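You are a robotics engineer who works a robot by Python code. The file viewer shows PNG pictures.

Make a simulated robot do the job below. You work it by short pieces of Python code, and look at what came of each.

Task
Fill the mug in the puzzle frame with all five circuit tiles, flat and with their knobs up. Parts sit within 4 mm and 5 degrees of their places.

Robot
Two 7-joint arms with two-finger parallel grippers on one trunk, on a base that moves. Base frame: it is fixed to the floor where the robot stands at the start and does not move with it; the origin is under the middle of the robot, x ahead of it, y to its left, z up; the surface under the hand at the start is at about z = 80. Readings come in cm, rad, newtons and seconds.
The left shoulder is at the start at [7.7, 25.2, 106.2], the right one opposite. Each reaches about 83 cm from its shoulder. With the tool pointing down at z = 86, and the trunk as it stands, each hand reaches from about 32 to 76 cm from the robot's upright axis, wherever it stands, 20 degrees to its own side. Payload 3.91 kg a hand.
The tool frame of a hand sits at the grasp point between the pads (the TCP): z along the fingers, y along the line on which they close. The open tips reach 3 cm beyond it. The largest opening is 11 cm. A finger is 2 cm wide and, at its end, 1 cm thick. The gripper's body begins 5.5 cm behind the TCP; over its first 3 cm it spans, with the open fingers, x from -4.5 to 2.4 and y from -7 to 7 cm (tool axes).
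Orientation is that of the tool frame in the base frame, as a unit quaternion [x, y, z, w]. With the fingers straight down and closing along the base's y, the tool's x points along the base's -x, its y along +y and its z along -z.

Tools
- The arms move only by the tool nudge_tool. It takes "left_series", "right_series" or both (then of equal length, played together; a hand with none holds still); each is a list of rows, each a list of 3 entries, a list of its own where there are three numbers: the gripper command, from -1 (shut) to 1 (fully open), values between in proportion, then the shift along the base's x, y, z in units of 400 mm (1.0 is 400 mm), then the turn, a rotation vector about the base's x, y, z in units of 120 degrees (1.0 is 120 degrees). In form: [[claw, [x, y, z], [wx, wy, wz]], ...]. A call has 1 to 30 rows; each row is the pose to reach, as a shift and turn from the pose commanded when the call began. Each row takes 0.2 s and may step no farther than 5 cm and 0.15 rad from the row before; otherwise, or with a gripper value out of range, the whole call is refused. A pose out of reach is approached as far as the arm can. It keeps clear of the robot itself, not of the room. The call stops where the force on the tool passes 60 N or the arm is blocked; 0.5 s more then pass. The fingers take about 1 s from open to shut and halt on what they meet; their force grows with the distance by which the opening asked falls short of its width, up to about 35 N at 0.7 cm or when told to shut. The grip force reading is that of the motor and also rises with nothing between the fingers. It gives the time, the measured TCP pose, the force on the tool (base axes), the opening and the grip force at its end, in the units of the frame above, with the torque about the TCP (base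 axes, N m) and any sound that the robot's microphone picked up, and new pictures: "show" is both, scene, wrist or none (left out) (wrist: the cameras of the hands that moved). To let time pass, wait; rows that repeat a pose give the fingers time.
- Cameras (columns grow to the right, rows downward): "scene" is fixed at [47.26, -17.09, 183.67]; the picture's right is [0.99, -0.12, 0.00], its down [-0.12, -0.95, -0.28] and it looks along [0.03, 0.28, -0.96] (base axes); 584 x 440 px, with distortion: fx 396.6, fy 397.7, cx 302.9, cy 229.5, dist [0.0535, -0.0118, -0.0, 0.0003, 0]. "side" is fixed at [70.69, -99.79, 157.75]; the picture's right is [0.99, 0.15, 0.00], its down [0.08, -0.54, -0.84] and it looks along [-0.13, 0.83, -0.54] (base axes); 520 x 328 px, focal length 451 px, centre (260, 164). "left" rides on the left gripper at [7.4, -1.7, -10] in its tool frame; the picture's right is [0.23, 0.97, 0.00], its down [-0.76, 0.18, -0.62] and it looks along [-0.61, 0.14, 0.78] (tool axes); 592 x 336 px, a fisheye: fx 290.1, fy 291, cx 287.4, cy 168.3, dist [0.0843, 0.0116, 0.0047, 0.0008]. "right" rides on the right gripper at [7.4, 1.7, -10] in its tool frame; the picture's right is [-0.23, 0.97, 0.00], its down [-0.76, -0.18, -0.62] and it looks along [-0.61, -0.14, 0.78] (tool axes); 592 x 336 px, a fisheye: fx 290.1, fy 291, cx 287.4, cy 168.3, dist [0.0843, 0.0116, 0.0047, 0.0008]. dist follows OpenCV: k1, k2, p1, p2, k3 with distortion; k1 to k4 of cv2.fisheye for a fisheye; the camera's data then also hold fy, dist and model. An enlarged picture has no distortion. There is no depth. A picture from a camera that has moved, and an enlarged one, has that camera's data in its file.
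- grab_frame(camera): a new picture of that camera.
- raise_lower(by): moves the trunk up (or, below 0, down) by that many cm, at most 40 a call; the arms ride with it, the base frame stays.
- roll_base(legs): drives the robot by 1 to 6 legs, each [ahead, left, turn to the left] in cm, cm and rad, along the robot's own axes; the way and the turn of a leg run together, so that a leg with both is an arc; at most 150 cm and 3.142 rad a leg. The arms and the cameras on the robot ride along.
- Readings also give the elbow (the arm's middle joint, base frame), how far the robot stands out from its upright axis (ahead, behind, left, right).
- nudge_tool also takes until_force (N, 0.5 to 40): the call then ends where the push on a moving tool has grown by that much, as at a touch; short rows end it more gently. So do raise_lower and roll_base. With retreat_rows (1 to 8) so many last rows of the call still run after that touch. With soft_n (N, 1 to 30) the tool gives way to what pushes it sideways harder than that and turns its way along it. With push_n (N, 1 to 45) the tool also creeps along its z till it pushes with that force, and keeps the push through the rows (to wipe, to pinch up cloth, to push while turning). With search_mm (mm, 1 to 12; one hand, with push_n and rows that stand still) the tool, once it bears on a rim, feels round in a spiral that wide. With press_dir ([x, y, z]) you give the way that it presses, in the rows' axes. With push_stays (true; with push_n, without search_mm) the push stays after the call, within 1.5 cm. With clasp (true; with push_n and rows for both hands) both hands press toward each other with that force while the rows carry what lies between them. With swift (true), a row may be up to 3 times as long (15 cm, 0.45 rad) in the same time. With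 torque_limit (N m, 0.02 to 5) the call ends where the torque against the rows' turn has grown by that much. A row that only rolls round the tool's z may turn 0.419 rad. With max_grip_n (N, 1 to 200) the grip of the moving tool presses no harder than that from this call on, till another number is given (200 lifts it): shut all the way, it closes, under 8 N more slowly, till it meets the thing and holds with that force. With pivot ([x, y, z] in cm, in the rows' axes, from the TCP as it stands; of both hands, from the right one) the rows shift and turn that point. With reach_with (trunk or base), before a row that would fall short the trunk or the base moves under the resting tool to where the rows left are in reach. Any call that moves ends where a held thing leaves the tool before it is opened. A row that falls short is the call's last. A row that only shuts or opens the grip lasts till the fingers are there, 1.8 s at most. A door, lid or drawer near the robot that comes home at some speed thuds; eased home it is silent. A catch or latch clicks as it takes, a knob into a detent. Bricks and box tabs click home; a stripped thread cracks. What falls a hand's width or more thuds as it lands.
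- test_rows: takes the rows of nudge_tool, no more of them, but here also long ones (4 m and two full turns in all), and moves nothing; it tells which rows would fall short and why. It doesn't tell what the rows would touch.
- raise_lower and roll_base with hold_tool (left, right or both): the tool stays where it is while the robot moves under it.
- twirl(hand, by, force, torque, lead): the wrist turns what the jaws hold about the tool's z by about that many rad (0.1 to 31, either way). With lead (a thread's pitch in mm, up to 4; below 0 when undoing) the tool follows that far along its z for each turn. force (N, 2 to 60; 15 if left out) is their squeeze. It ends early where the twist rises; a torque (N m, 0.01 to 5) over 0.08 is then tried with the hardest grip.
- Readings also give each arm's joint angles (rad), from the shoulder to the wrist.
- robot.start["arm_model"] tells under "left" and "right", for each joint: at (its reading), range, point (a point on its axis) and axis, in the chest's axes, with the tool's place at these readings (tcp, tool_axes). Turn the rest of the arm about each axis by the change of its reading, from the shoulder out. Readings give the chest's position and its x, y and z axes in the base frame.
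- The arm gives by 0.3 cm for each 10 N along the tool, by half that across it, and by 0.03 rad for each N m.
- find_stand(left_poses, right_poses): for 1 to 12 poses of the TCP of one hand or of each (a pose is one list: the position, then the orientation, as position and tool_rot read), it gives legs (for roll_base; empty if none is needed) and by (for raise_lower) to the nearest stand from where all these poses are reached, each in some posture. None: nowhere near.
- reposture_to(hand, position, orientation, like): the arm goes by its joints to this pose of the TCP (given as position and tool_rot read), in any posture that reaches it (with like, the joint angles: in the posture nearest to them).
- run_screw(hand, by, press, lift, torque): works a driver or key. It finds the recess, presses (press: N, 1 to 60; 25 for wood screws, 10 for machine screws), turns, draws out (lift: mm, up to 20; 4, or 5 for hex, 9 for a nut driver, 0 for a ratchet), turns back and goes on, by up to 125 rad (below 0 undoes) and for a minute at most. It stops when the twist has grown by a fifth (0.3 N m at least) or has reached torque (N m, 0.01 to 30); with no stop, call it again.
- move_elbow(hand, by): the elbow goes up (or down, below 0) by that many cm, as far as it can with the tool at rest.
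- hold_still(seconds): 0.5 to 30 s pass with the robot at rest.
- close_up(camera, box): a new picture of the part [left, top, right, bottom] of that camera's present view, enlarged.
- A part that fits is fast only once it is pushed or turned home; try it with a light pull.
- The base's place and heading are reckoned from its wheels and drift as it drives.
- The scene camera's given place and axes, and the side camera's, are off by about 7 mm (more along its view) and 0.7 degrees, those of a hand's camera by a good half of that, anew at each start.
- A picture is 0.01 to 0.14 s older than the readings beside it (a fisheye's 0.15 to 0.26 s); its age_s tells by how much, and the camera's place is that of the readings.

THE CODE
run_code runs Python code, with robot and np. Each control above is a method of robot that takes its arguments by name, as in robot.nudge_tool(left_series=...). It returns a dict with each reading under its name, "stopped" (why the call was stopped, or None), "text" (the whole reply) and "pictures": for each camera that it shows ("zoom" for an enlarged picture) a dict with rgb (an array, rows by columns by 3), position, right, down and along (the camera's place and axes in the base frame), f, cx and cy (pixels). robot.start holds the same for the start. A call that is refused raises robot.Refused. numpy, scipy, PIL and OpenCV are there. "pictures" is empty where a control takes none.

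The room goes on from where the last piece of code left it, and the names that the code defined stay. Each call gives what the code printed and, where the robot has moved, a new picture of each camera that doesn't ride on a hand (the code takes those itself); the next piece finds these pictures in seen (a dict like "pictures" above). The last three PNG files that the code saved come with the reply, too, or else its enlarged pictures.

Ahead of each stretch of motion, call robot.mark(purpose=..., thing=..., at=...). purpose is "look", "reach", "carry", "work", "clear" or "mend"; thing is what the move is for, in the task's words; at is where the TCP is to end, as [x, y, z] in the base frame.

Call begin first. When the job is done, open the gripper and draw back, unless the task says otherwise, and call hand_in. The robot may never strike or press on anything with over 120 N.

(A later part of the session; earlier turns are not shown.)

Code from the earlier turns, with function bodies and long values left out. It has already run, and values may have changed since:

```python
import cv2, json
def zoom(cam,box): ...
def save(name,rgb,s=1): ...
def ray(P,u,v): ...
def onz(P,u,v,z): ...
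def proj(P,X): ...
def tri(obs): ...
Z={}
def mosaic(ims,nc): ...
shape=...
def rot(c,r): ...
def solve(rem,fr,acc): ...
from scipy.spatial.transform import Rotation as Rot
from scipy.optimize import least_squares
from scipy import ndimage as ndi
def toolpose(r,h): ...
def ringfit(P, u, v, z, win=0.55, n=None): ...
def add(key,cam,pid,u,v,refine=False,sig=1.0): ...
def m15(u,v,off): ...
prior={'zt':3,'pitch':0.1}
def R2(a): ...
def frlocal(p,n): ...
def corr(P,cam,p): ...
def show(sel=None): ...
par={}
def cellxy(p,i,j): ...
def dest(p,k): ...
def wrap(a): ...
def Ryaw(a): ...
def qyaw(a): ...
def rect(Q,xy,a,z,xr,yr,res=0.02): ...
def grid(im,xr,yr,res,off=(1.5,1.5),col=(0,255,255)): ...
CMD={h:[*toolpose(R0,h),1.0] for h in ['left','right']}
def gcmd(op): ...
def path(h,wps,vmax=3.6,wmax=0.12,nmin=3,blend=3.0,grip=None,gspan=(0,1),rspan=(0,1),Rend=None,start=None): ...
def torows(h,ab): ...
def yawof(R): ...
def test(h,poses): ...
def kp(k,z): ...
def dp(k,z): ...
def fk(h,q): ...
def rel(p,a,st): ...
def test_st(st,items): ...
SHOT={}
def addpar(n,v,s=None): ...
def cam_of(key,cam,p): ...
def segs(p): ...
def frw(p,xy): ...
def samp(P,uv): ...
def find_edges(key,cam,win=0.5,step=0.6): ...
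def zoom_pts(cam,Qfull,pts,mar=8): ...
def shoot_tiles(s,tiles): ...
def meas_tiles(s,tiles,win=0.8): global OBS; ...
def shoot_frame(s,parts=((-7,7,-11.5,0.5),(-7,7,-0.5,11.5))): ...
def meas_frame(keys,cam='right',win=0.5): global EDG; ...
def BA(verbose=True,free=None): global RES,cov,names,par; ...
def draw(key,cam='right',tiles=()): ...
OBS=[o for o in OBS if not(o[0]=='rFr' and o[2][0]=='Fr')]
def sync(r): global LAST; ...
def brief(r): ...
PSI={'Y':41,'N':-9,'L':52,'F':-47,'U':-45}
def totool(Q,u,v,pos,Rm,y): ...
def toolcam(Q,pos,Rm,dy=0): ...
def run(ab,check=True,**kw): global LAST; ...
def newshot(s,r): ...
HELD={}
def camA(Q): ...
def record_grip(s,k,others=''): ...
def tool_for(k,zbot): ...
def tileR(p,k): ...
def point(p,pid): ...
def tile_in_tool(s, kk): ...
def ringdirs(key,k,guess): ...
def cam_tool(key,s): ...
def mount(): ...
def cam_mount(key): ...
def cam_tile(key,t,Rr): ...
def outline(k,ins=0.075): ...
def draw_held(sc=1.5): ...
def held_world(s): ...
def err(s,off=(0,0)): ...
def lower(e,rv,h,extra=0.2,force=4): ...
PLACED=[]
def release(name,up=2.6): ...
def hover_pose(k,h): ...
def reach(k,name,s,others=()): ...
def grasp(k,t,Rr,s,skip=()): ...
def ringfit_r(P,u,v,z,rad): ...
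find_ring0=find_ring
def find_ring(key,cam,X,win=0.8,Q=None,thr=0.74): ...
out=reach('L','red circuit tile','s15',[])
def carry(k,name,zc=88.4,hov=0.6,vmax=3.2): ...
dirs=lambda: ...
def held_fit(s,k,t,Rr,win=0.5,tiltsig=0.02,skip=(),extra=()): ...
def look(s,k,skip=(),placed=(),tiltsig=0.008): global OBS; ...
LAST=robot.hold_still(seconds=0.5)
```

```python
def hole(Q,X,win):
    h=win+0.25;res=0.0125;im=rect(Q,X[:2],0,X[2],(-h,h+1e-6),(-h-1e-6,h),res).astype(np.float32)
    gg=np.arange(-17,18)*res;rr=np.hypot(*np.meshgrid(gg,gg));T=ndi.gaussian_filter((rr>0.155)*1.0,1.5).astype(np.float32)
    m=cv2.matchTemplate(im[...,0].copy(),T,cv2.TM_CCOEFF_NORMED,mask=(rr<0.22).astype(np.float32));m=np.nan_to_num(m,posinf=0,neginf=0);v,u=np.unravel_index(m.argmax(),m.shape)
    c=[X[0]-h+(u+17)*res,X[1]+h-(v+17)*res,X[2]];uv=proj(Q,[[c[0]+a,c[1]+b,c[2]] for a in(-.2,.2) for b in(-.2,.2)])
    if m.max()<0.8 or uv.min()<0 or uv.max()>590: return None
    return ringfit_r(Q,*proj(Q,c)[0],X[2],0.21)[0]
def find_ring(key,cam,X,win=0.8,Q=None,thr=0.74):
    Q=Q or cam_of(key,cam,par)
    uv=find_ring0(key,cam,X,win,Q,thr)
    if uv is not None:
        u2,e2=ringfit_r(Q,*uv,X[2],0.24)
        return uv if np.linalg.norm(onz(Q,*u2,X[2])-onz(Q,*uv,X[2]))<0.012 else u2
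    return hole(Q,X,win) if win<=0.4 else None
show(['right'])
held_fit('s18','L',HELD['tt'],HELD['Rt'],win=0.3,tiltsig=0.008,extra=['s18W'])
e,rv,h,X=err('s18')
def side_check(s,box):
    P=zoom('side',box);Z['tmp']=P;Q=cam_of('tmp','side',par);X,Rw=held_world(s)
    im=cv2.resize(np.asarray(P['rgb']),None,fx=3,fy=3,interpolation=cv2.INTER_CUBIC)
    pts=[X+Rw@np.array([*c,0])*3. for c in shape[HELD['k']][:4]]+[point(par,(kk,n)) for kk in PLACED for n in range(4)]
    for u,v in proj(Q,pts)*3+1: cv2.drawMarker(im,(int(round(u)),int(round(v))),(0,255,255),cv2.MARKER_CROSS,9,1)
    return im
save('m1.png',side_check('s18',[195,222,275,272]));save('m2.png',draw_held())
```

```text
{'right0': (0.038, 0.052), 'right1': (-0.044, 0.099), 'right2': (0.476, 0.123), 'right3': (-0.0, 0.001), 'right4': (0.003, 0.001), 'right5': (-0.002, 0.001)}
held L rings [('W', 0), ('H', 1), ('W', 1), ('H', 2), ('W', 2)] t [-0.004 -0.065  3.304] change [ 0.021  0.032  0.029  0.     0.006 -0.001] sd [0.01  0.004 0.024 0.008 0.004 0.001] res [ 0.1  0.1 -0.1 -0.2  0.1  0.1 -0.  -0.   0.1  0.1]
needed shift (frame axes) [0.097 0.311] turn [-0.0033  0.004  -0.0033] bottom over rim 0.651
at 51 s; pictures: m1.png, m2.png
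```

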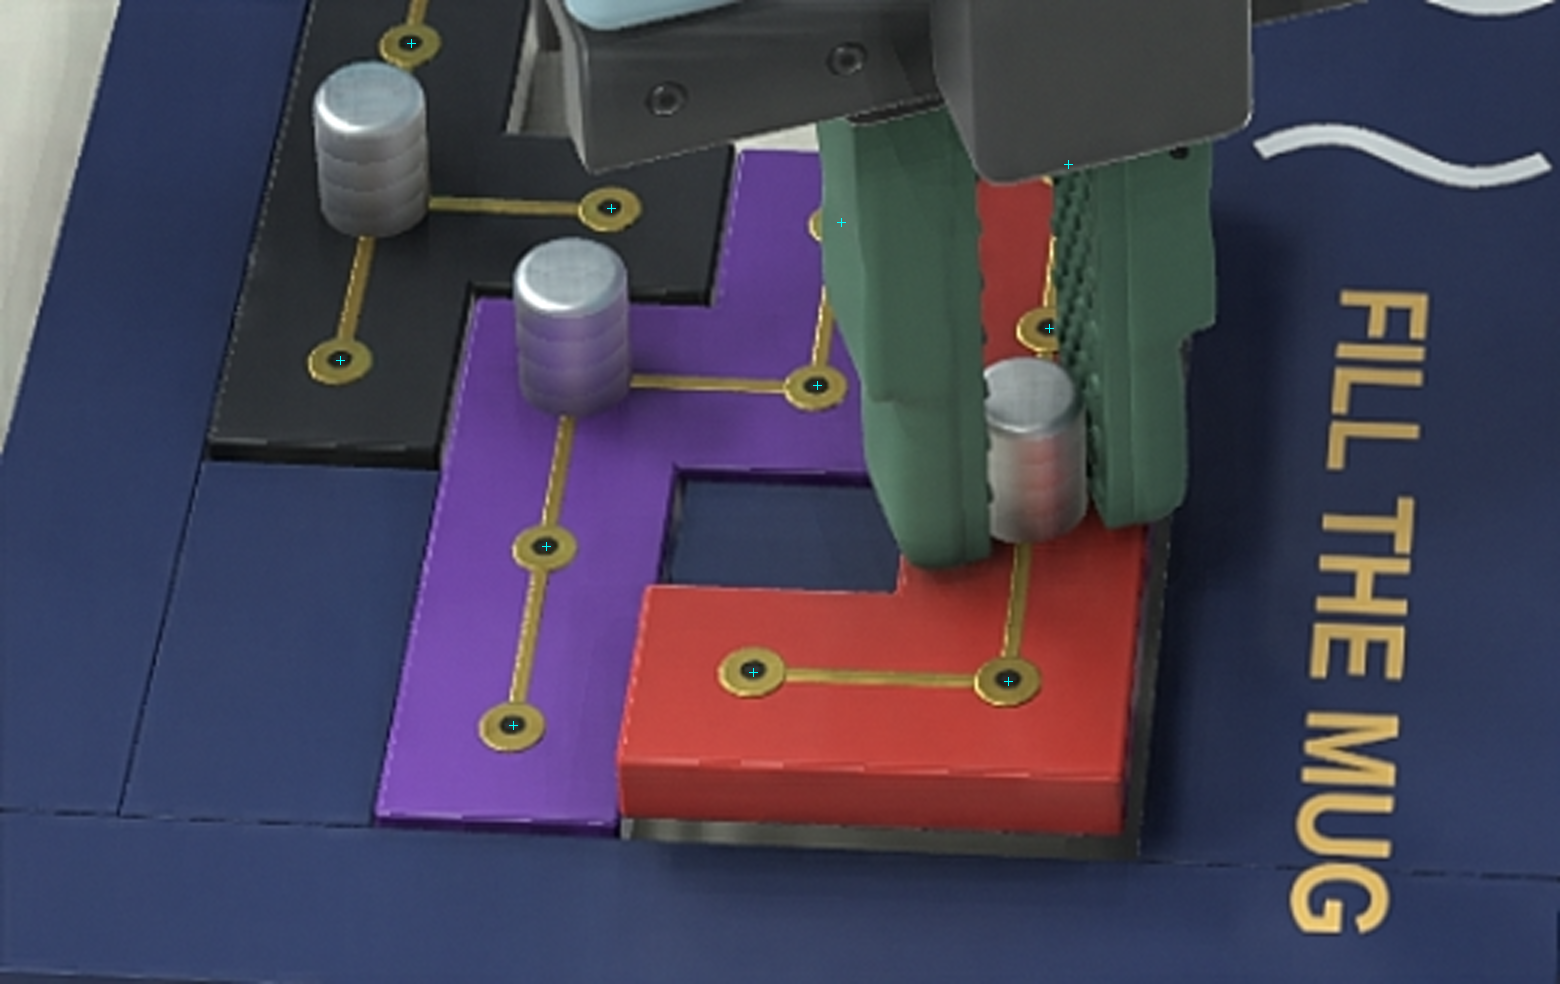

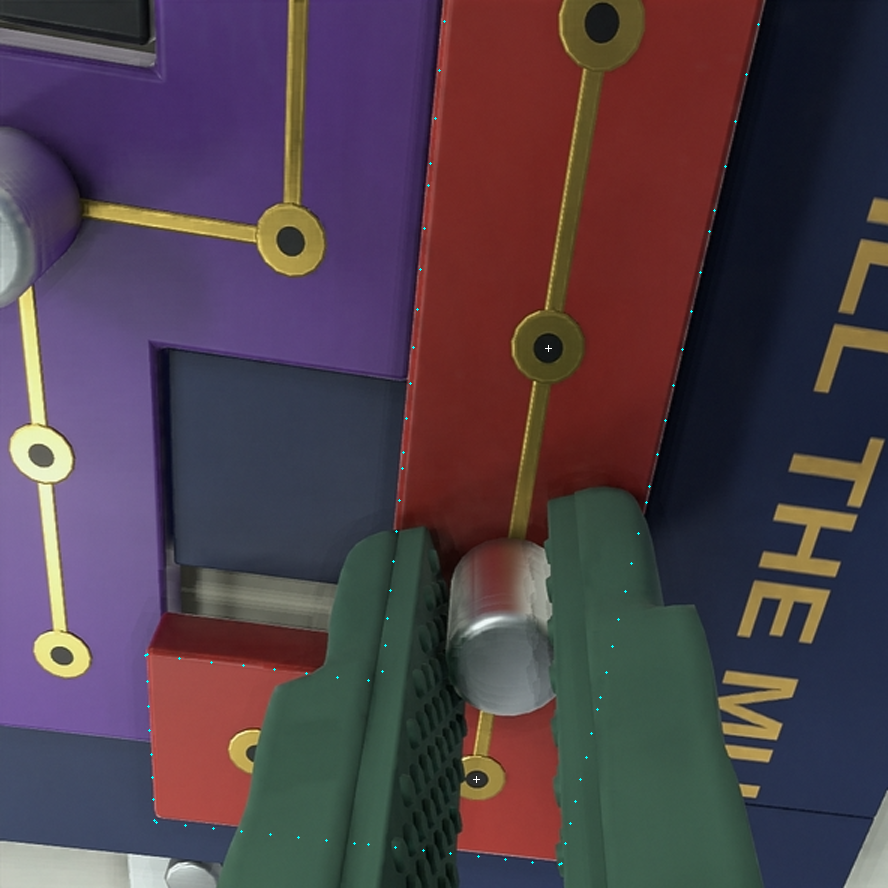

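```python
def correct(e,rv,dz):
    p0,Rc,g=CMD['right'];Rn=Rot.from_rotvec([0,0,rv[2]]).as_matrix()@Rc;b=p0+[e[0],e[1],-dz]
    return run([(g,p0+(b-p0)*0.7,Rn),(g,p0+(b-p0)*0.97,Rn),(g,b,Rn)])
look0=look
def look(s,k,**kw):
    look0(s,k,**kw);held_fit(s,k,HELD['tt'],HELD['Rt'],win=0.2,tiltsig=0.008,extra=[s+'W']);return err(s)
r=correct(e,rv*0,h-0.35)
e,rv,h,X=look('s19','L',placed=PLACED)
```

```text
stopped None | t 52.2 pos [ 55.39 -23.23  85.77] yaw -62.67 tilt [ 0.001 -0.01 ] F [0.1, 0.2, -1.5] T [0.0, 0.0, -0.03] open 1.29 gf 13.5 q [1.714, 1.401, -1.148, 1.513, -1.641, 1.571, -1.855] base [2.96, 29.58, 0.093] chest [9.13, 30.01, 107.92]
["right joints allow a turn about the tool's z of: [4.712, -1.047]"]
  meas-cmd [-0.03 -0.11  0.07] [-0.0028 -0.0042  0.0004]
held L rings [('W', 0), ('H', 1), ('W', 1), ('H', 2), ('W', 2)] t [-0.004 -0.063  3.302] change [ 0.     0.002 -0.002 -0.     0.001  0.   ] sd [0.01  0.004 0.024 0.008 0.004 0.001] res [ 0.1  0.  -0.1 -0.1  0.1  0.2 -0.  -0.1  0.1  0.1]
s19Fr0 {'o00o10': 18, 'o01o00': 8, 'i11i10': 2}
s19W {'o00o10': 5, 'o10o11': 27}
s19Yp rings [2, 3]
s19Np rings [0, 1, 2]
s19Fr0 {'o00o10': 19, 'o01o00': 8}
s19W {'o00o10': 5, 'o10o11': 27}
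s19Yp rings [2, 3]
s19Np rings [0, 1, 2]
{'s19Yp': 0.3, 's19Np': 0.4, 's19W': 1.6, 's19Fr0': 1.0}
{'s19_n0': (-0.072, 0.047), 's19_n1': (-0.077, 0.049), 's19_n2': (0.041, 0.024), 's19_n3': (-0.001, 0.002), 's19_n4': (-0.001, 0.002), 's19_n5': (-0.0, 0.001)}
Yp off [-0.001  0.088] -0.0031 top over rim 0.283
Np off [-0.038 -0.029] 0.0022 top over rim 0.284
needed shift (frame axes) [0.031 0.024] turn [-0.005  0.004 -0.003] bottom over rim 0.374
held L rings [('W', 0), ('H', 1), ('W', 1), ('H', 2), ('W', 2)] t [-0.044 -0.07   3.3  ] change [-0.04  -0.007 -0.002 -0.     0.     0.   ] sd [0.01  0.004 0.024 0.008 0.004 0.001] res [ 0.1  0.  -0.1 -0.1  0.1  0.2 -0.  -0.1  0.1  0.1]
needed shift (frame axes) [0.023 0.064] turn [-0.0054  0.004  -0.0032] bottom over rim 0.376
at 52 s; pictures: scene, side, m1.png
```

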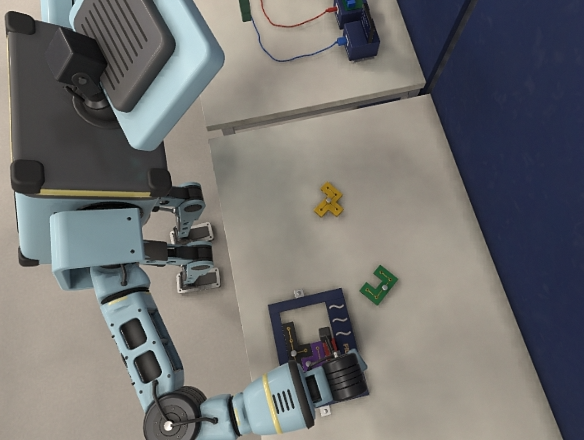

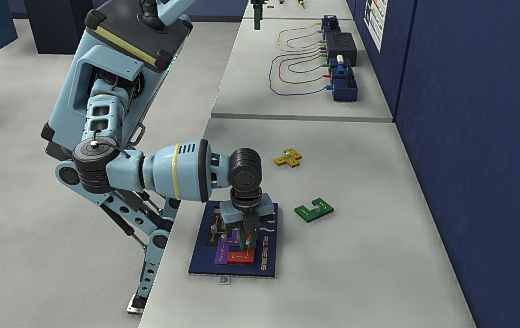

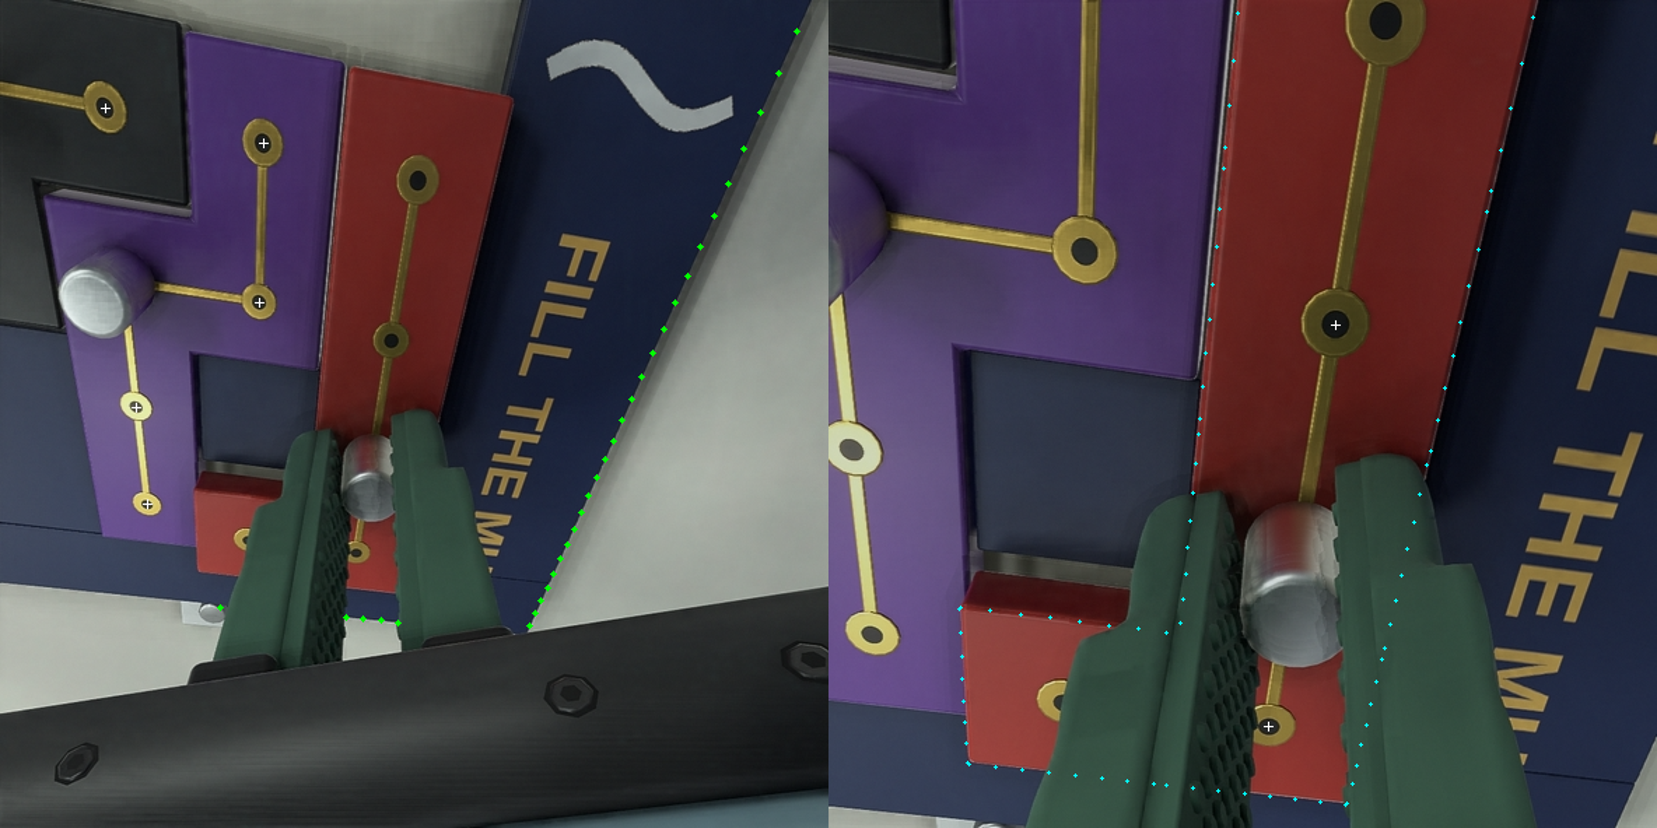

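```python
r=lower(e*0.6,np.zeros(3),h)
e,rv,h,X=look('s20','L',placed=PLACED)
```

```text
stopped stopped in row 6 (right hand): the force on the tool changed by as much as was asked; the commanded pose now lies on the row's line, as far along as the tool got | t 54.2 pos [ 55.52 -23.05  84.78] yaw -62.67 tilt [-0.0007 -0.0089] F [0.4, -0.3, 0.7] T [-0.05, 0.02, -0.02] open 1.29 gf 13.6 q [1.693, 1.396, -1.155, 1.51, -1.644, 1.546, -1.854] base [2.96, 29.58, 0.093] chest [9.12, 30.02, 107.92]
["right joints allow a turn about the tool's z of: [4.712, -1.047]", "stopped in row 6 (right hand): the force on the tool changed by as much as was asked; the commanded pose now lies on the row's line, as far along as the tool got"]
  meas-cmd [0.09 0.03 0.41] [-0.0045 -0.0032  0.0004]
held L rings [('W', 0), ('H', 1), ('W', 1), ('H', 2), ('W', 2)] t [-0.046 -0.083  3.304] change [-0.002 -0.014  0.004  0.    -0.001  0.   ] sd [0.01  0.004 0.024 0.008 0.004 0.001] res [ 0.1 -0.  -0.1 -0.1  0.1  0.1 -0.  -0.1  0.   0.2]
s20Fr0 {'o00o10': 19, 'o01o00': 11}
s20Fr1 {'o00o10': 19, 'o10o11': 16, 'o01o00': 15, 'i11i10': 7}
s20W {'o00o10': 4, 'o10o11': 23}
s20Yp rings [2, 3]
s20Np rings [0, 1, 2]
s20Fr0 {'o00o10': 19, 'o01o00': 11}
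s20Fr1 {'o00o10': 19, 'o10o11': 16, 'o01o00': 15, 'i11i10': 7}
s20W {'o00o10': 4, 'o10o11': 23}
s20Yp rings [2, 3]
s20Np rings [0, 1, 2]
{'s20Yp': 0.3, 's20Np': 0.7, 's20W': 0.3, 's20Fr0': 0.3, 's20Fr1': 0.3}
{'s20_n0': (0.018, 0.041), 's20_n1': (-0.046, 0.042), 's20_n2': (0.021, 0.023), 's20_n3': (-0.001, 0.002), 's20_n4': (0.001, 0.001), 's20_n5': (-0.0, 0.001)}
Yp off [0.    0.088] -0.0031 top over rim 0.282
Np off [-0.033 -0.028] 0.0019 top over rim 0.285
needed shift (frame axes) [0.022 0.014] turn [-0.0026  0.0021 -0.0025] bottom over rim -0.707
held L rings [('W', 0), ('H', 1), ('W', 1), ('H', 2), ('W', 2)] t [-0.055 -0.07   3.308] change [-0.009  0.013  0.004  0.    -0.     0.   ] sd [0.01  0.004 0.024 0.008 0.004 0.001] res [ 0.1  0.  -0.1 -0.1  0.1  0.1 -0.  -0.1  0.1  0.2]
needed shift (frame axes) [0.006 0.017] turn [-0.0024  0.0022 -0.0027] bottom over rim -0.711
at 54 s; pictures: scene, side, m1.png
```

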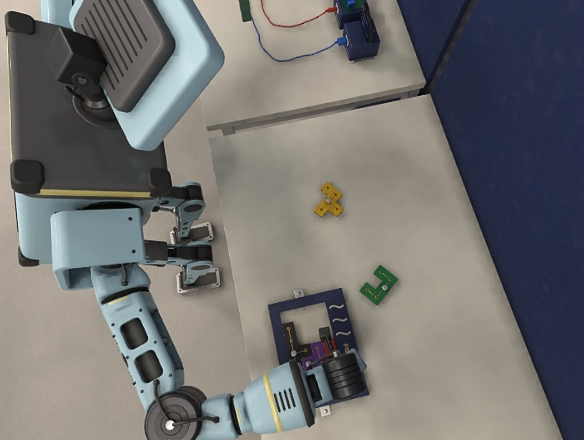

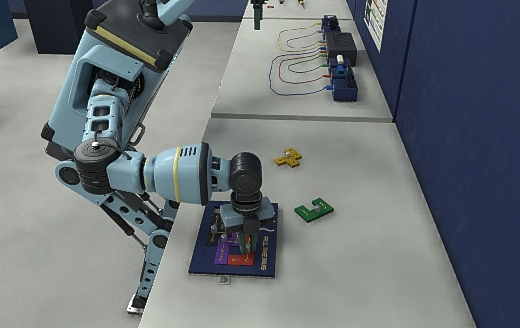

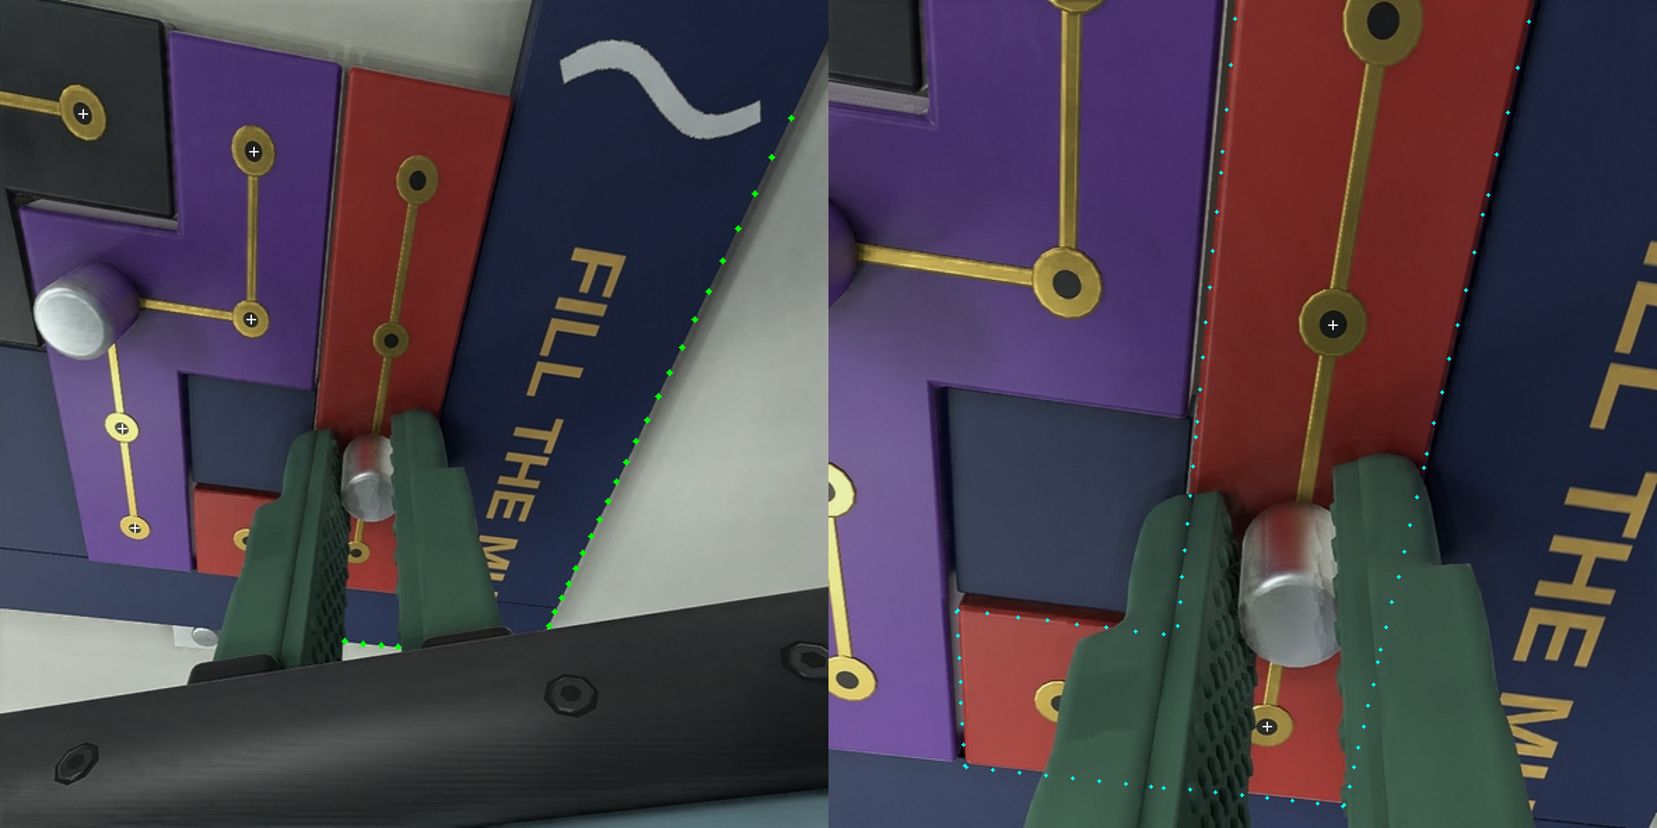

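```python
PSI['F']=-53
release('red circuit tile')
out=reach('F','yellow circuit tile','s21',['U'])
```

```text
stopped None | t 55.9 pos [ 55.46 -23.09  87.27] yaw -62.67 tilt [ 0.001 -0.01 ] F [-0.5, 0.9, 0.0] T [-0.02, 0.02, 0.0] open 2.89 gf 0.2 q [1.731, 1.4, -1.122, 1.517, -1.641, 1.616, -1.852] base [2.96, 29.58, 0.093] chest [9.12, 30.02, 107.92]
["right joints allow a turn about the tool's z of: [4.712, -1.047]"]
  meas-cmd [-0.06 -0.04 -0.11] [ 0.0017 -0.001   0.    ]
stopped None | t 59.9 pos [59.88 19.88 86.35] yaw -52.87 tilt [0.0045 0.    ] F [-0.4, 0.3, 0.4] T [-0.02, -0.02, 0.03] open 3.49 gf 0.1 q [1.89, 0.529, -1.286, 1.599, -1.768, 1.735, -1.098] base [2.96, 29.58, 0.093] chest [9.1, 30.08, 108.09]
["right joints allow a turn about the tool's z of: [4.189, -1.92]"]
  meas-cmd [-0.15 -0.22 -0.19] [0.0045 0.     0.0022]
s21F rings [0, 3]
s21U rings []
{'zt': (80.733, 0.151), 'zf': (81.037, 0.151), 'F_x': (59.996, 0.044), 'F_y': (20.016, 0.045), 'F_a': (0.694, 0.002), 's21_n0': (0.004, 0.048), 's21_n1': (-0.04, 0.044), 's21_n2': (-0.004, 0.041), 's21_n3': (-0.0, 0.003), 's21_n4': (0.0, 0.003), 's21_n5': (-0.0, 0.002)}
{'s21F': 0.1}
tile in tool [0.05 0.18 5.61]
at 60 s; pictures: scene, side, m1.png
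```

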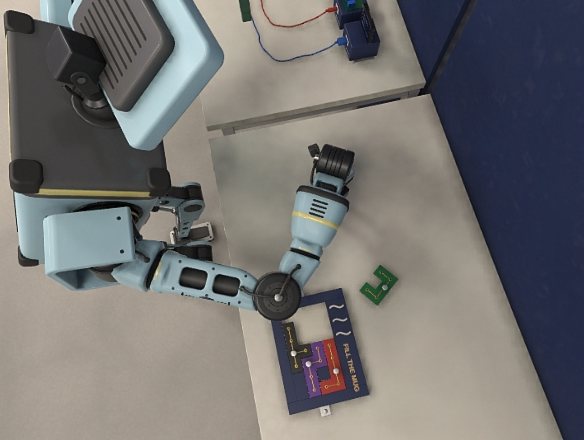

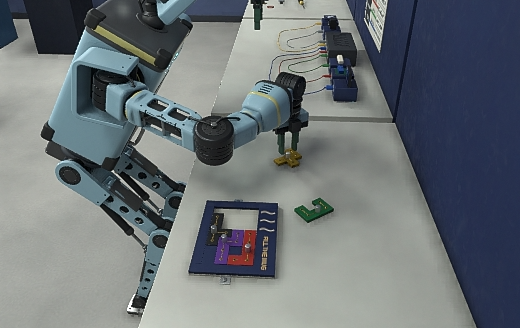

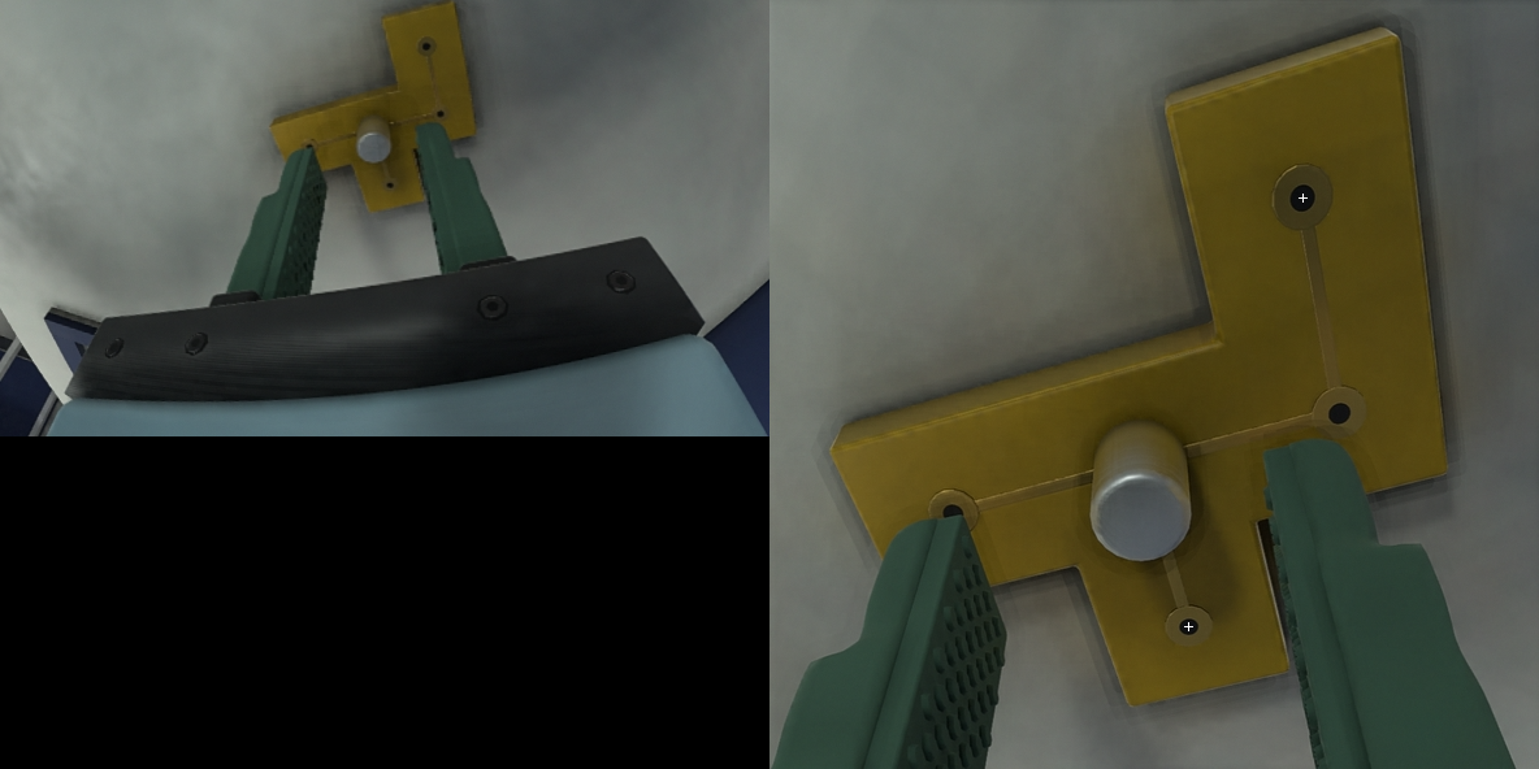

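```python
def grasp(k,t,Rr,s,skip=()):
    p0,Rc,g=CMD['right']
    d=Rc@((t-np.array([-0.05,-0.07,3.33]))*[0.7,0.7,1]);tgt=p0+d
    ab=path('right',[p0+d*[1,1,0.45],tgt],grip=gcmd(2.6),vmax=0.8,blend=0.5,nmin=4)+[(-1,tgt,Rc)]
    r=run(ab,max_grip_n=15)
    newshot(s,r);held_fit(s,k,np.array([-0.05,-0.07,3.33]),Rr,tiltsig=0.006,skip=skip,win=0.4)
    save('m1.png',draw_held())
grasp('F',*out,'s22')
```

```text
stopped None | t 62.8 pos [60.07 20.05 84.  ] yaw -52.87 tilt [0.0045 0.    ] F [-0.3, -1.0, -1.2] T [0.01, 0.03, 0.04] open 1.28 gf 14.3 q [1.857, 0.524, -1.304, 1.585, -1.799, 1.698, -1.107] base [2.96, 29.58, 0.093] chest [9.1, 30.08, 108.09]
["right joints allow a turn about the tool's z of: [4.189, -1.92]"]
  meas-cmd [-0.06 -0.21 -0.25] [0.0045 0.     0.0022]
held F rings [('H', 0), ('H', 1), ('H', 2)] t [ 0.026 -0.06   3.328] change [ 0.076  0.01  -0.002  0.    -0.001 -0.   ] sd [0.008 0.003 0.017 0.005 0.004 0.002] res [ 0.  -0.  -0.1  0.   0.   0. ]
at 63 s; pictures: scene, side, m1.png
```

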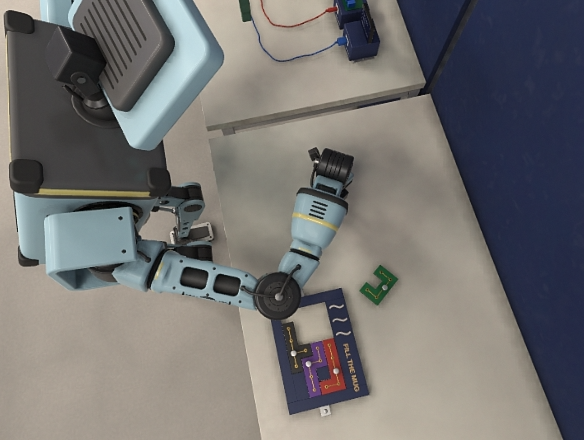

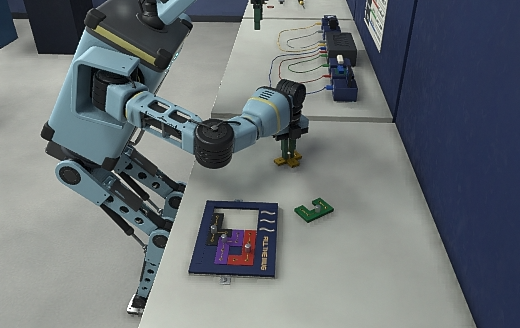

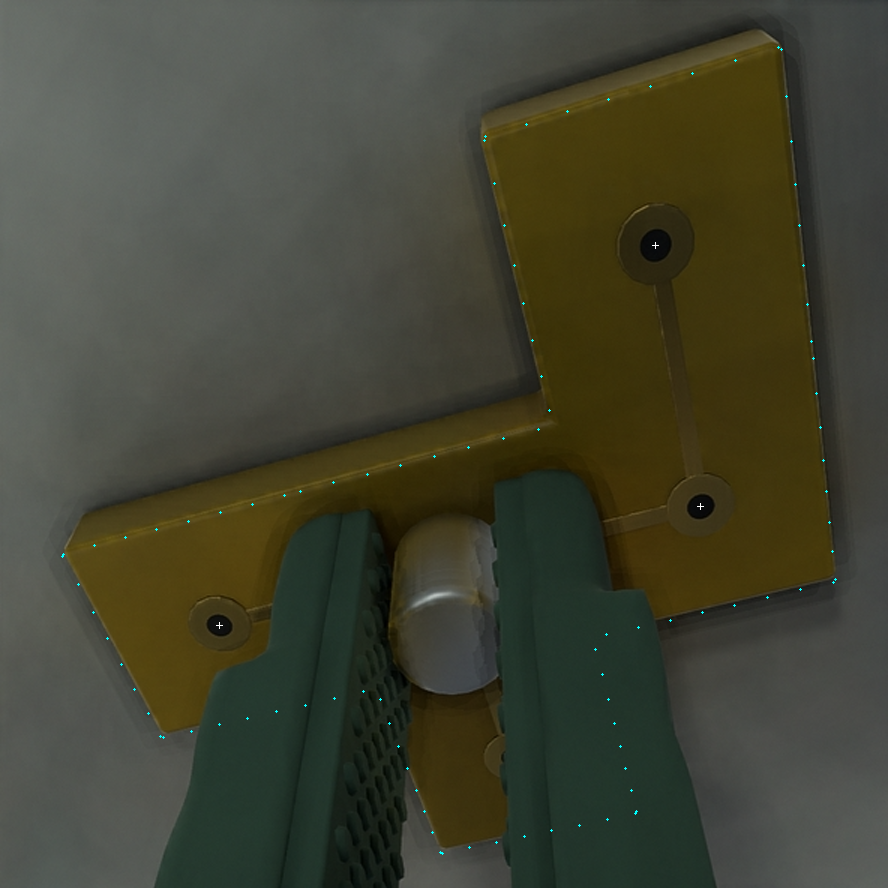

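```python
CMD['right'][0]=CMD['right'][0]+np.array([-0.08,-0.17,-0.18])
CMD['right'][1]=Rot.from_rotvec([0.003,0,0.001]).as_matrix()@CMD['right'][1]
r=carry('F','yellow circuit tile',zc=88.0,hov=0.55)
e,rv,h,X=look('s23','F',placed=PLACED)
```

```text
target [ 48.26 -11.92  85.92] 3.2
stopped None | t 66.6 pos [ 48.27 -11.95  86.12] yaw 3.21 tilt [0.004  0.0001] F [0.4, 0.2, -0.6] T [0.0, 0.0, -0.02] open 1.28 gf 14.3 q [1.737, 1.508, -1.216, 2.032, -1.606, 1.546, -2.583] base [2.96, 29.58, 0.093] chest [9.19, 30.11, 107.86]
["right joints allow a turn about the tool's z of: [5.585, -0.349]"]
  meas-cmd [ 0.01 -0.03  0.2 ] [ 0.0027 -0.003   0.001 ]
held F rings [('H', 0), ('W', 0), ('H', 1), ('W', 1), ('H', 2), ('W', 2)] t [ 0.023 -0.06   3.326] change [-0.003 -0.    -0.001  0.    -0.     0.   ] sd [0.009 0.003 0.017 0.006 0.004 0.002] res [-0.  -0.1  0.1  0.2 -0.  -0.1  0.1  0.2  0.  -0.1 -0.   0.1]
s23Fr0 {'o00o10': 23}
s23Fr1 {'i11i10': 6}
s23W {'o11o01': 25, 'i11i10': 6}
s23Yp rings [0, 1, 2, 3]
s23Np rings [0, 1, 2, 3]
s23Lp rings [1, 2, 3]
s23Fr0 {'o00o10': 23}
s23Fr1 {'i11i10': 6}
s23W {'o11o01': 24, 'i11i10': 6}
s23Yp rings [0, 1, 2, 3]
s23Np rings [0, 1, 2, 3]
s23Lp rings [1, 2, 3]
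{'s23Yp': 0.1, 's23Np': 0.3, 's23Lp': 0.2, 's23W': 0.3, 's23Fr0': 0.2, 's23Fr1': 0.2}
{'s23_n0': (-0.091, 0.029), 's23_n1': (0.09, 0.026), 's23_n2': (0.048, 0.025), 's23_n3': (-0.007, 0.001), 's23_n4': (0.001, 0.002), 's23_n5': (-0.0, 0.001)}
Yp off [-0.     0.084] -0.0029 top over rim 0.285
Np off [-0.034 -0.032] 0.0019 top over rim 0.284
Lp off [ 0.003 -0.042] 0.0019 top over rim 0.262
needed shift (frame axes) [ 0.075 -0.065] turn [ 0.0043  0.0016 -0.0007] bottom over rim 0.839
held F rings [('H', 0), ('W', 0), ('H', 1), ('W', 1), ('H', 2), ('W', 2)] t [ 0.026 -0.05   3.322] change [ 0.003  0.01  -0.004  0.     0.     0.   ] sd [0.009 0.003 0.017 0.006 0.004 0.002] res [-0.  -0.1  0.1  0.1 -0.  -0.1  0.1  0.2  0.  -0.1 -0.   0.1]
needed shift (frame axes) [ 0.078 -0.076] turn [ 0.0044  0.0012 -0.001 ] bottom over rim 0.843
at 67 s; pictures: scene, side, m1.png
```

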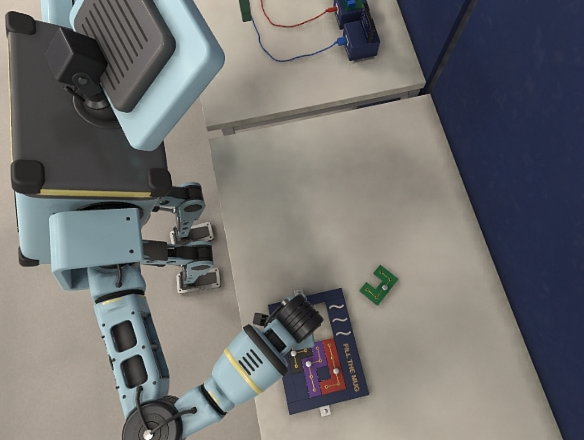

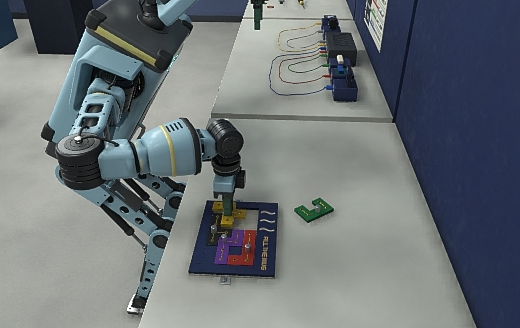

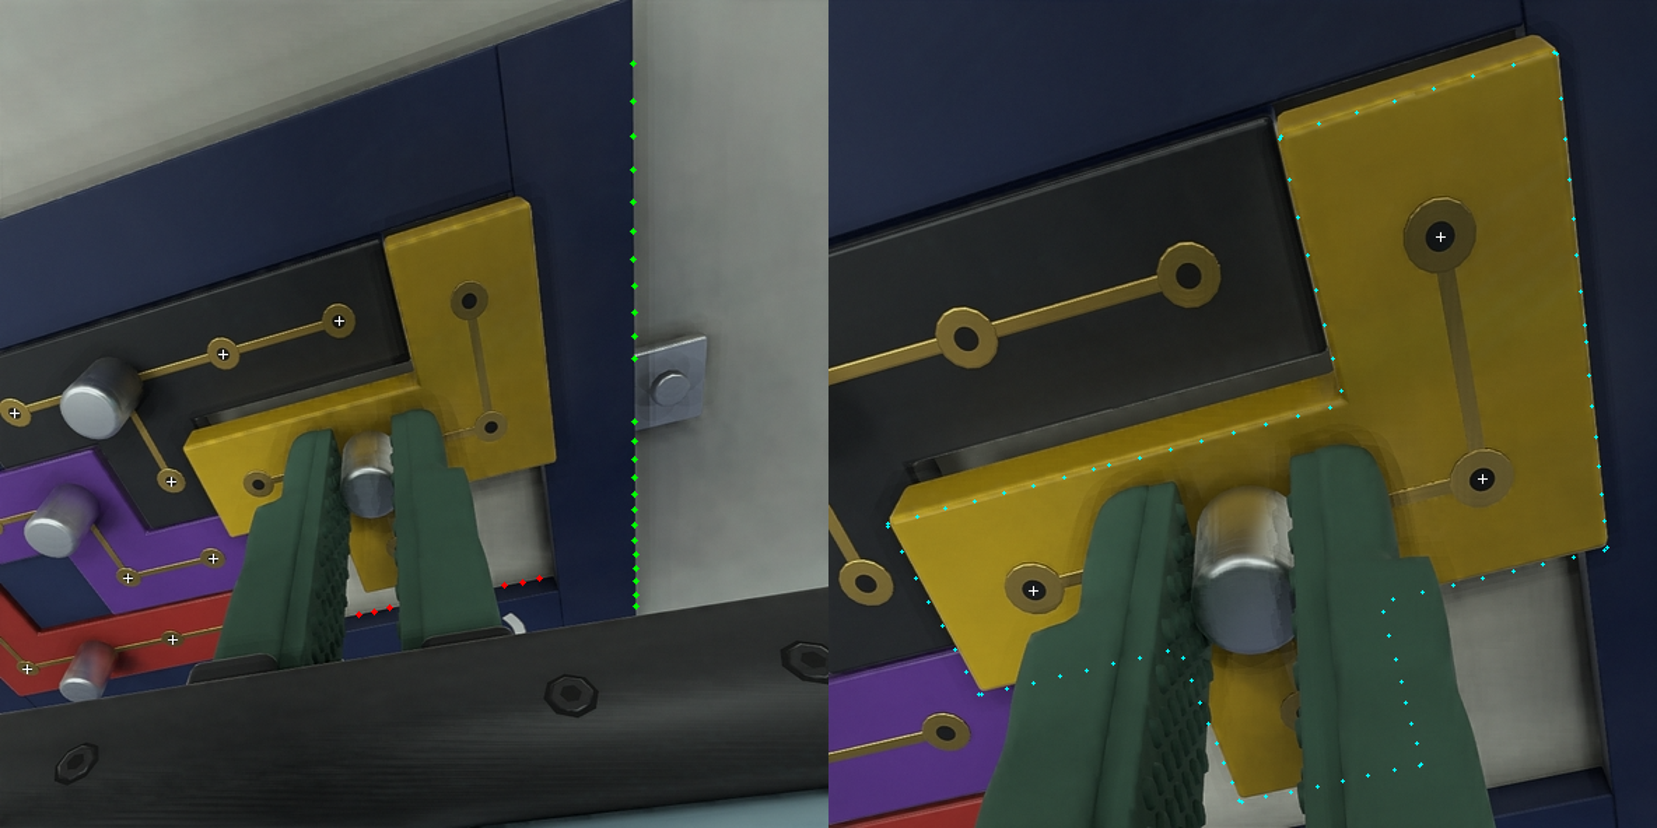

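```python
r=correct(e*0.8,rv*0,h-0.38)
e,rv,h,X=look('s24','F',placed=PLACED)
```

```text
stopped None | t 67.4 pos [ 48.29 -11.86  85.63] yaw 3.21 tilt [0.004  0.0001] F [-0.1, -0.6, -0.6] T [0.01, -0.02, 0.0] open 1.28 gf 13.7 q [1.726, 1.506, -1.222, 2.026, -1.613, 1.532, -2.585] base [2.96, 29.58, 0.093] chest [9.19, 30.12, 107.86]
["right joints allow a turn about the tool's z of: [5.585, -0.349]"]
  meas-cmd [-0.04  0.11  0.18] [ 0.0027 -0.003   0.001 ]
held F rings [('H', 0), ('W', 0), ('H', 1), ('W', 1), ('H', 2), ('W', 2)] t [ 0.027 -0.056  3.325] change [ 0.001 -0.006  0.003  0.    -0.     0.   ] sd [0.009 0.003 0.017 0.006 0.004 0.002] res [-0.  -0.1  0.1  0.1 -0.1 -0.1  0.1  0.2  0.  -0.1 -0.   0.1]
s24Fr0 {'o00o10': 20}
s24Fr1 {'i11i10': 7}
s24W {'o11o01': 24, 'i11i10': 7}
s24Yp rings [0, 1, 2, 3]
s24Np rings [0, 1, 2, 3]
s24Lp rings [1, 2, 3]
s24Fr0 {'o00o10': 21}
s24Fr1 {'i11i10': 7}
s24W {'o11o01': 23, 'i11i10': 6}
s24Yp rings [0, 1, 2, 3]
s24Np rings [0, 1, 2, 3]
s24Lp rings [1, 2, 3]
{'s24Yp': 0.2, 's24Np': 0.4, 's24Lp': 0.2, 's24W': 0.4, 's24Fr0': 0.1, 's24Fr1': 0.2}
{'s24_n0': (-0.1, 0.027), 's24_n1': (0.025, 0.024), 's24_n2': (0.048, 0.023), 's24_n3': (0.001, 0.001), 's24_n4': (-0.001, 0.002), 's24_n5': (-0.0, 0.001)}
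Yp off [0.001 0.086] -0.003 top over rim 0.285
Np off [-0.034 -0.031] 0.0019 top over rim 0.283
Lp off [ 0.    -0.037] 0.0021 top over rim 0.265
needed shift (frame axes) [0.073 0.037] turn [-0.0038  0.0011 -0.0005] bottom over rim 0.249
held F rings [('H', 0), ('W', 0), ('H', 1), ('W', 1), ('H', 2), ('W', 2)] t [ 0.031 -0.05   3.326] change [ 0.004  0.006  0.001  0.    -0.     0.   ] sd [0.009 0.003 0.017 0.006 0.004 0.002] res [-0.  -0.1  0.1  0.1 -0.1 -0.1  0.1  0.2  0.  -0.1 -0.   0.1]
needed shift (frame axes) [0.077 0.031] turn [-0.004   0.0008 -0.0007] bottom over rim 0.248
at 67 s; pictures: scene, side, m1.png
```

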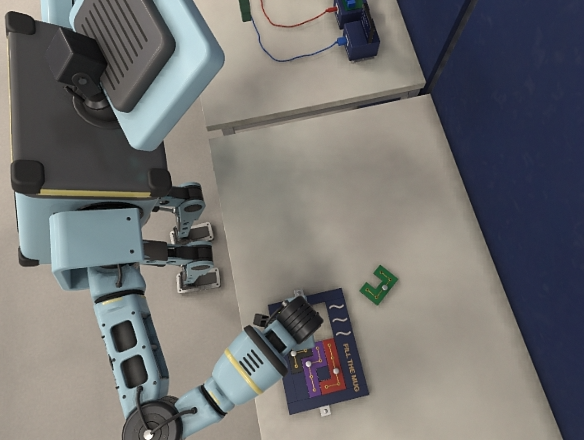

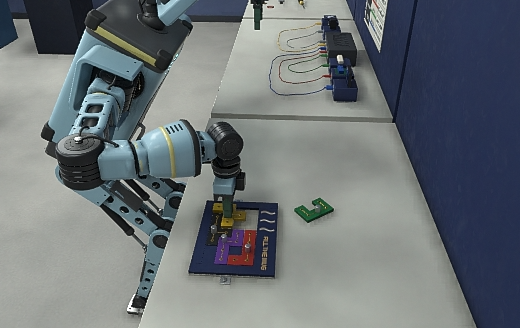

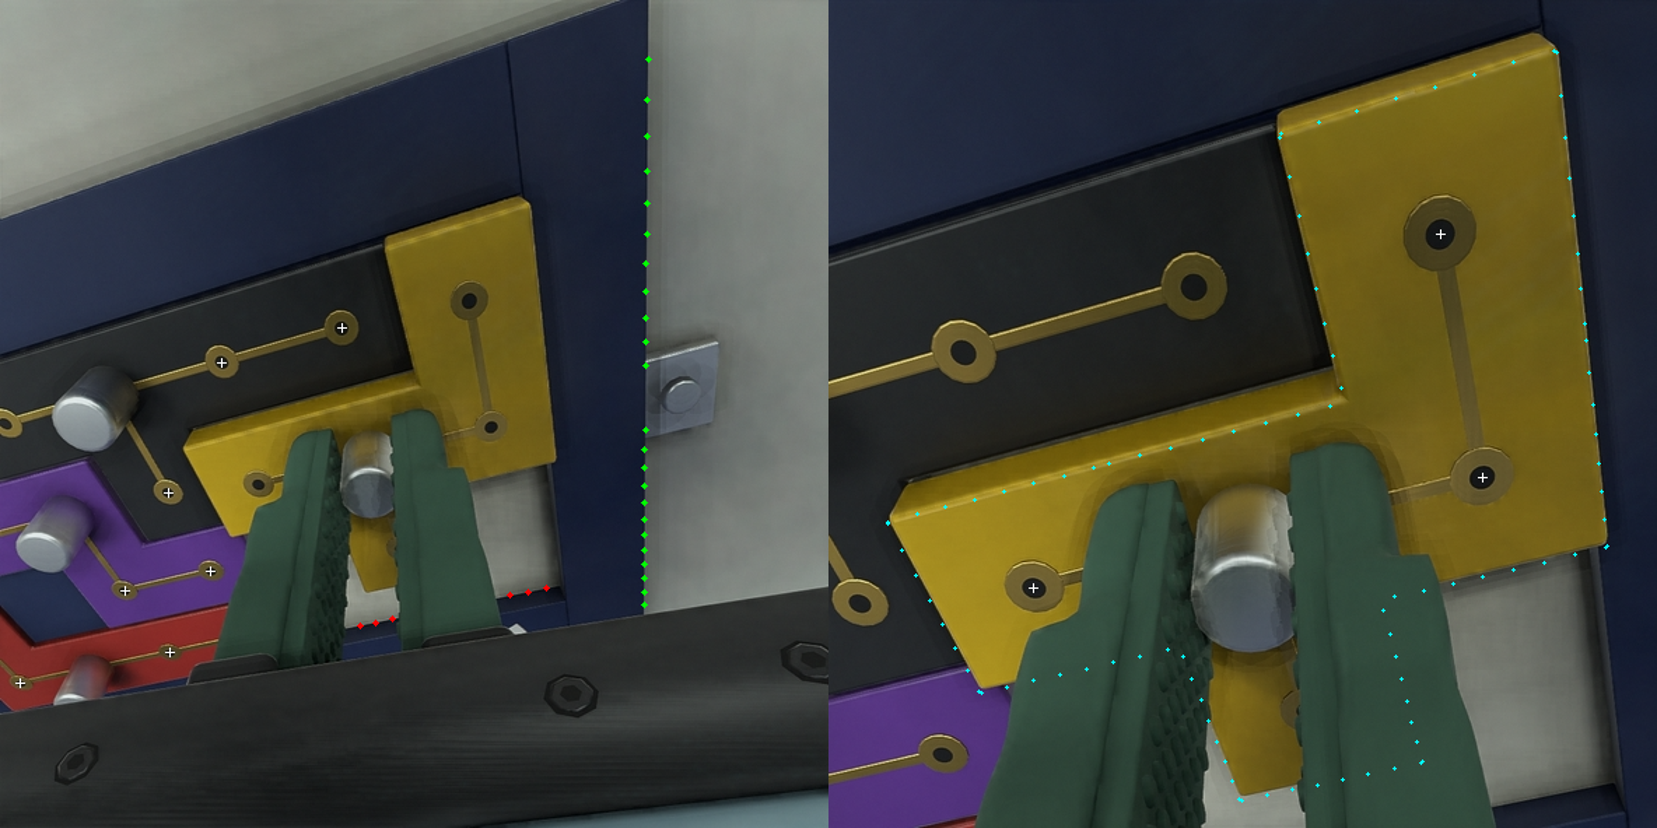

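```python
r=lower(e*1.1,np.zeros(3),h)
e,rv,h,X=look('s25','F',placed=PLACED)
```

```text
stopped stopped in row 6 (right hand): the force on the tool changed by as much as was asked; the commanded pose now lies on the row's line, as far along as the tool got | t 69.3 pos [ 48.38 -11.91  84.76] yaw 3.21 tilt [0.002  0.0001] F [0.5, -0.7, 0.2] T [-0.05, 0.0, 0.02] open 1.28 gf 13.4 q [1.707, 1.499, -1.229, 2.019, -1.628, 1.511, -2.583] base [2.96, 29.58, 0.093] chest [9.19, 30.12, 107.85]
["right joints allow a turn about the tool's z of: [5.585, -0.349]", "stopped in row 6 (right hand): the force on the tool changed by as much as was asked; the commanded pose now lies on the row's line, as far along as the tool got"]
  meas-cmd [-0.03  0.02  0.51] [ 0.0007 -0.0031  0.001 ]
held F rings [('H', 0), ('W', 0), ('H', 1), ('W', 1), ('H', 2), ('W', 2)] t [ 0.033 -0.051  3.33 ] change [ 0.002 -0.001  0.004  0.001  0.     0.002] sd [0.009 0.003 0.017 0.006 0.004 0.002] res [-0.  -0.1  0.1  0.1 -0.1 -0.   0.1  0.2  0.  -0.   0.   0.1]
s25Fr0 {'o00o10': 20}
s25Fr1 {'i11i10': 6}
s25W {'o11o01': 22, 'i11i10': 6}
s25Yp rings [0, 1, 2, 3]
s25Np rings [0, 1, 2, 3]
s25Lp rings [1, 2, 3]
s25Fr0 {'o00o10': 19}
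s25Fr1 {'i11i10': 6}
s25W {'o11o01': 22, 'i11i10': 6}
s25Yp rings [0, 1, 2, 3]
s25Np rings [0, 1, 2, 3]
s25Lp rings [1, 2, 3]
{'s25Yp': 0.1, 's25Np': 0.3, 's25Lp': 0.2, 's25W': 0.2, 's25Fr0': 0.1, 's25Fr1': 0.1}
{'s25_n0': (0.036, 0.026), 's25_n1': (0.039, 0.023), 's25_n2': (0.004, 0.022), 's25_n3': (0.001, 0.001), 's25_n4': (0.0, 0.002), 's25_n5': (-0.001, 0.001)}
Yp off [0.    0.086] -0.0028 top over rim 0.284
Np off [-0.034 -0.031] 0.002 top over rim 0.282
Lp off [-0.002 -0.035] 0.0023 top over rim 0.269
needed shift (frame axes) [-0.126 -0.023] turn [-0.002   0.0006 -0.003 ] bottom over rim -0.706
held F rings [('H', 0), ('W', 0), ('H', 1), ('W', 1), ('H', 2), ('W', 2)] t [ 0.031 -0.05   3.332] change [-0.002  0.     0.002  0.    -0.     0.   ] sd [0.009 0.003 0.017 0.006 0.004 0.002] res [-0.  -0.1  0.1  0.2 -0.1 -0.1  0.1  0.2  0.  -0.1  0.   0.1]
needed shift (frame axes) [-0.128 -0.023] turn [-0.0022  0.0001 -0.003 ] bottom over rim -0.708
at 69 s; pictures: scene, side, m1.png
```

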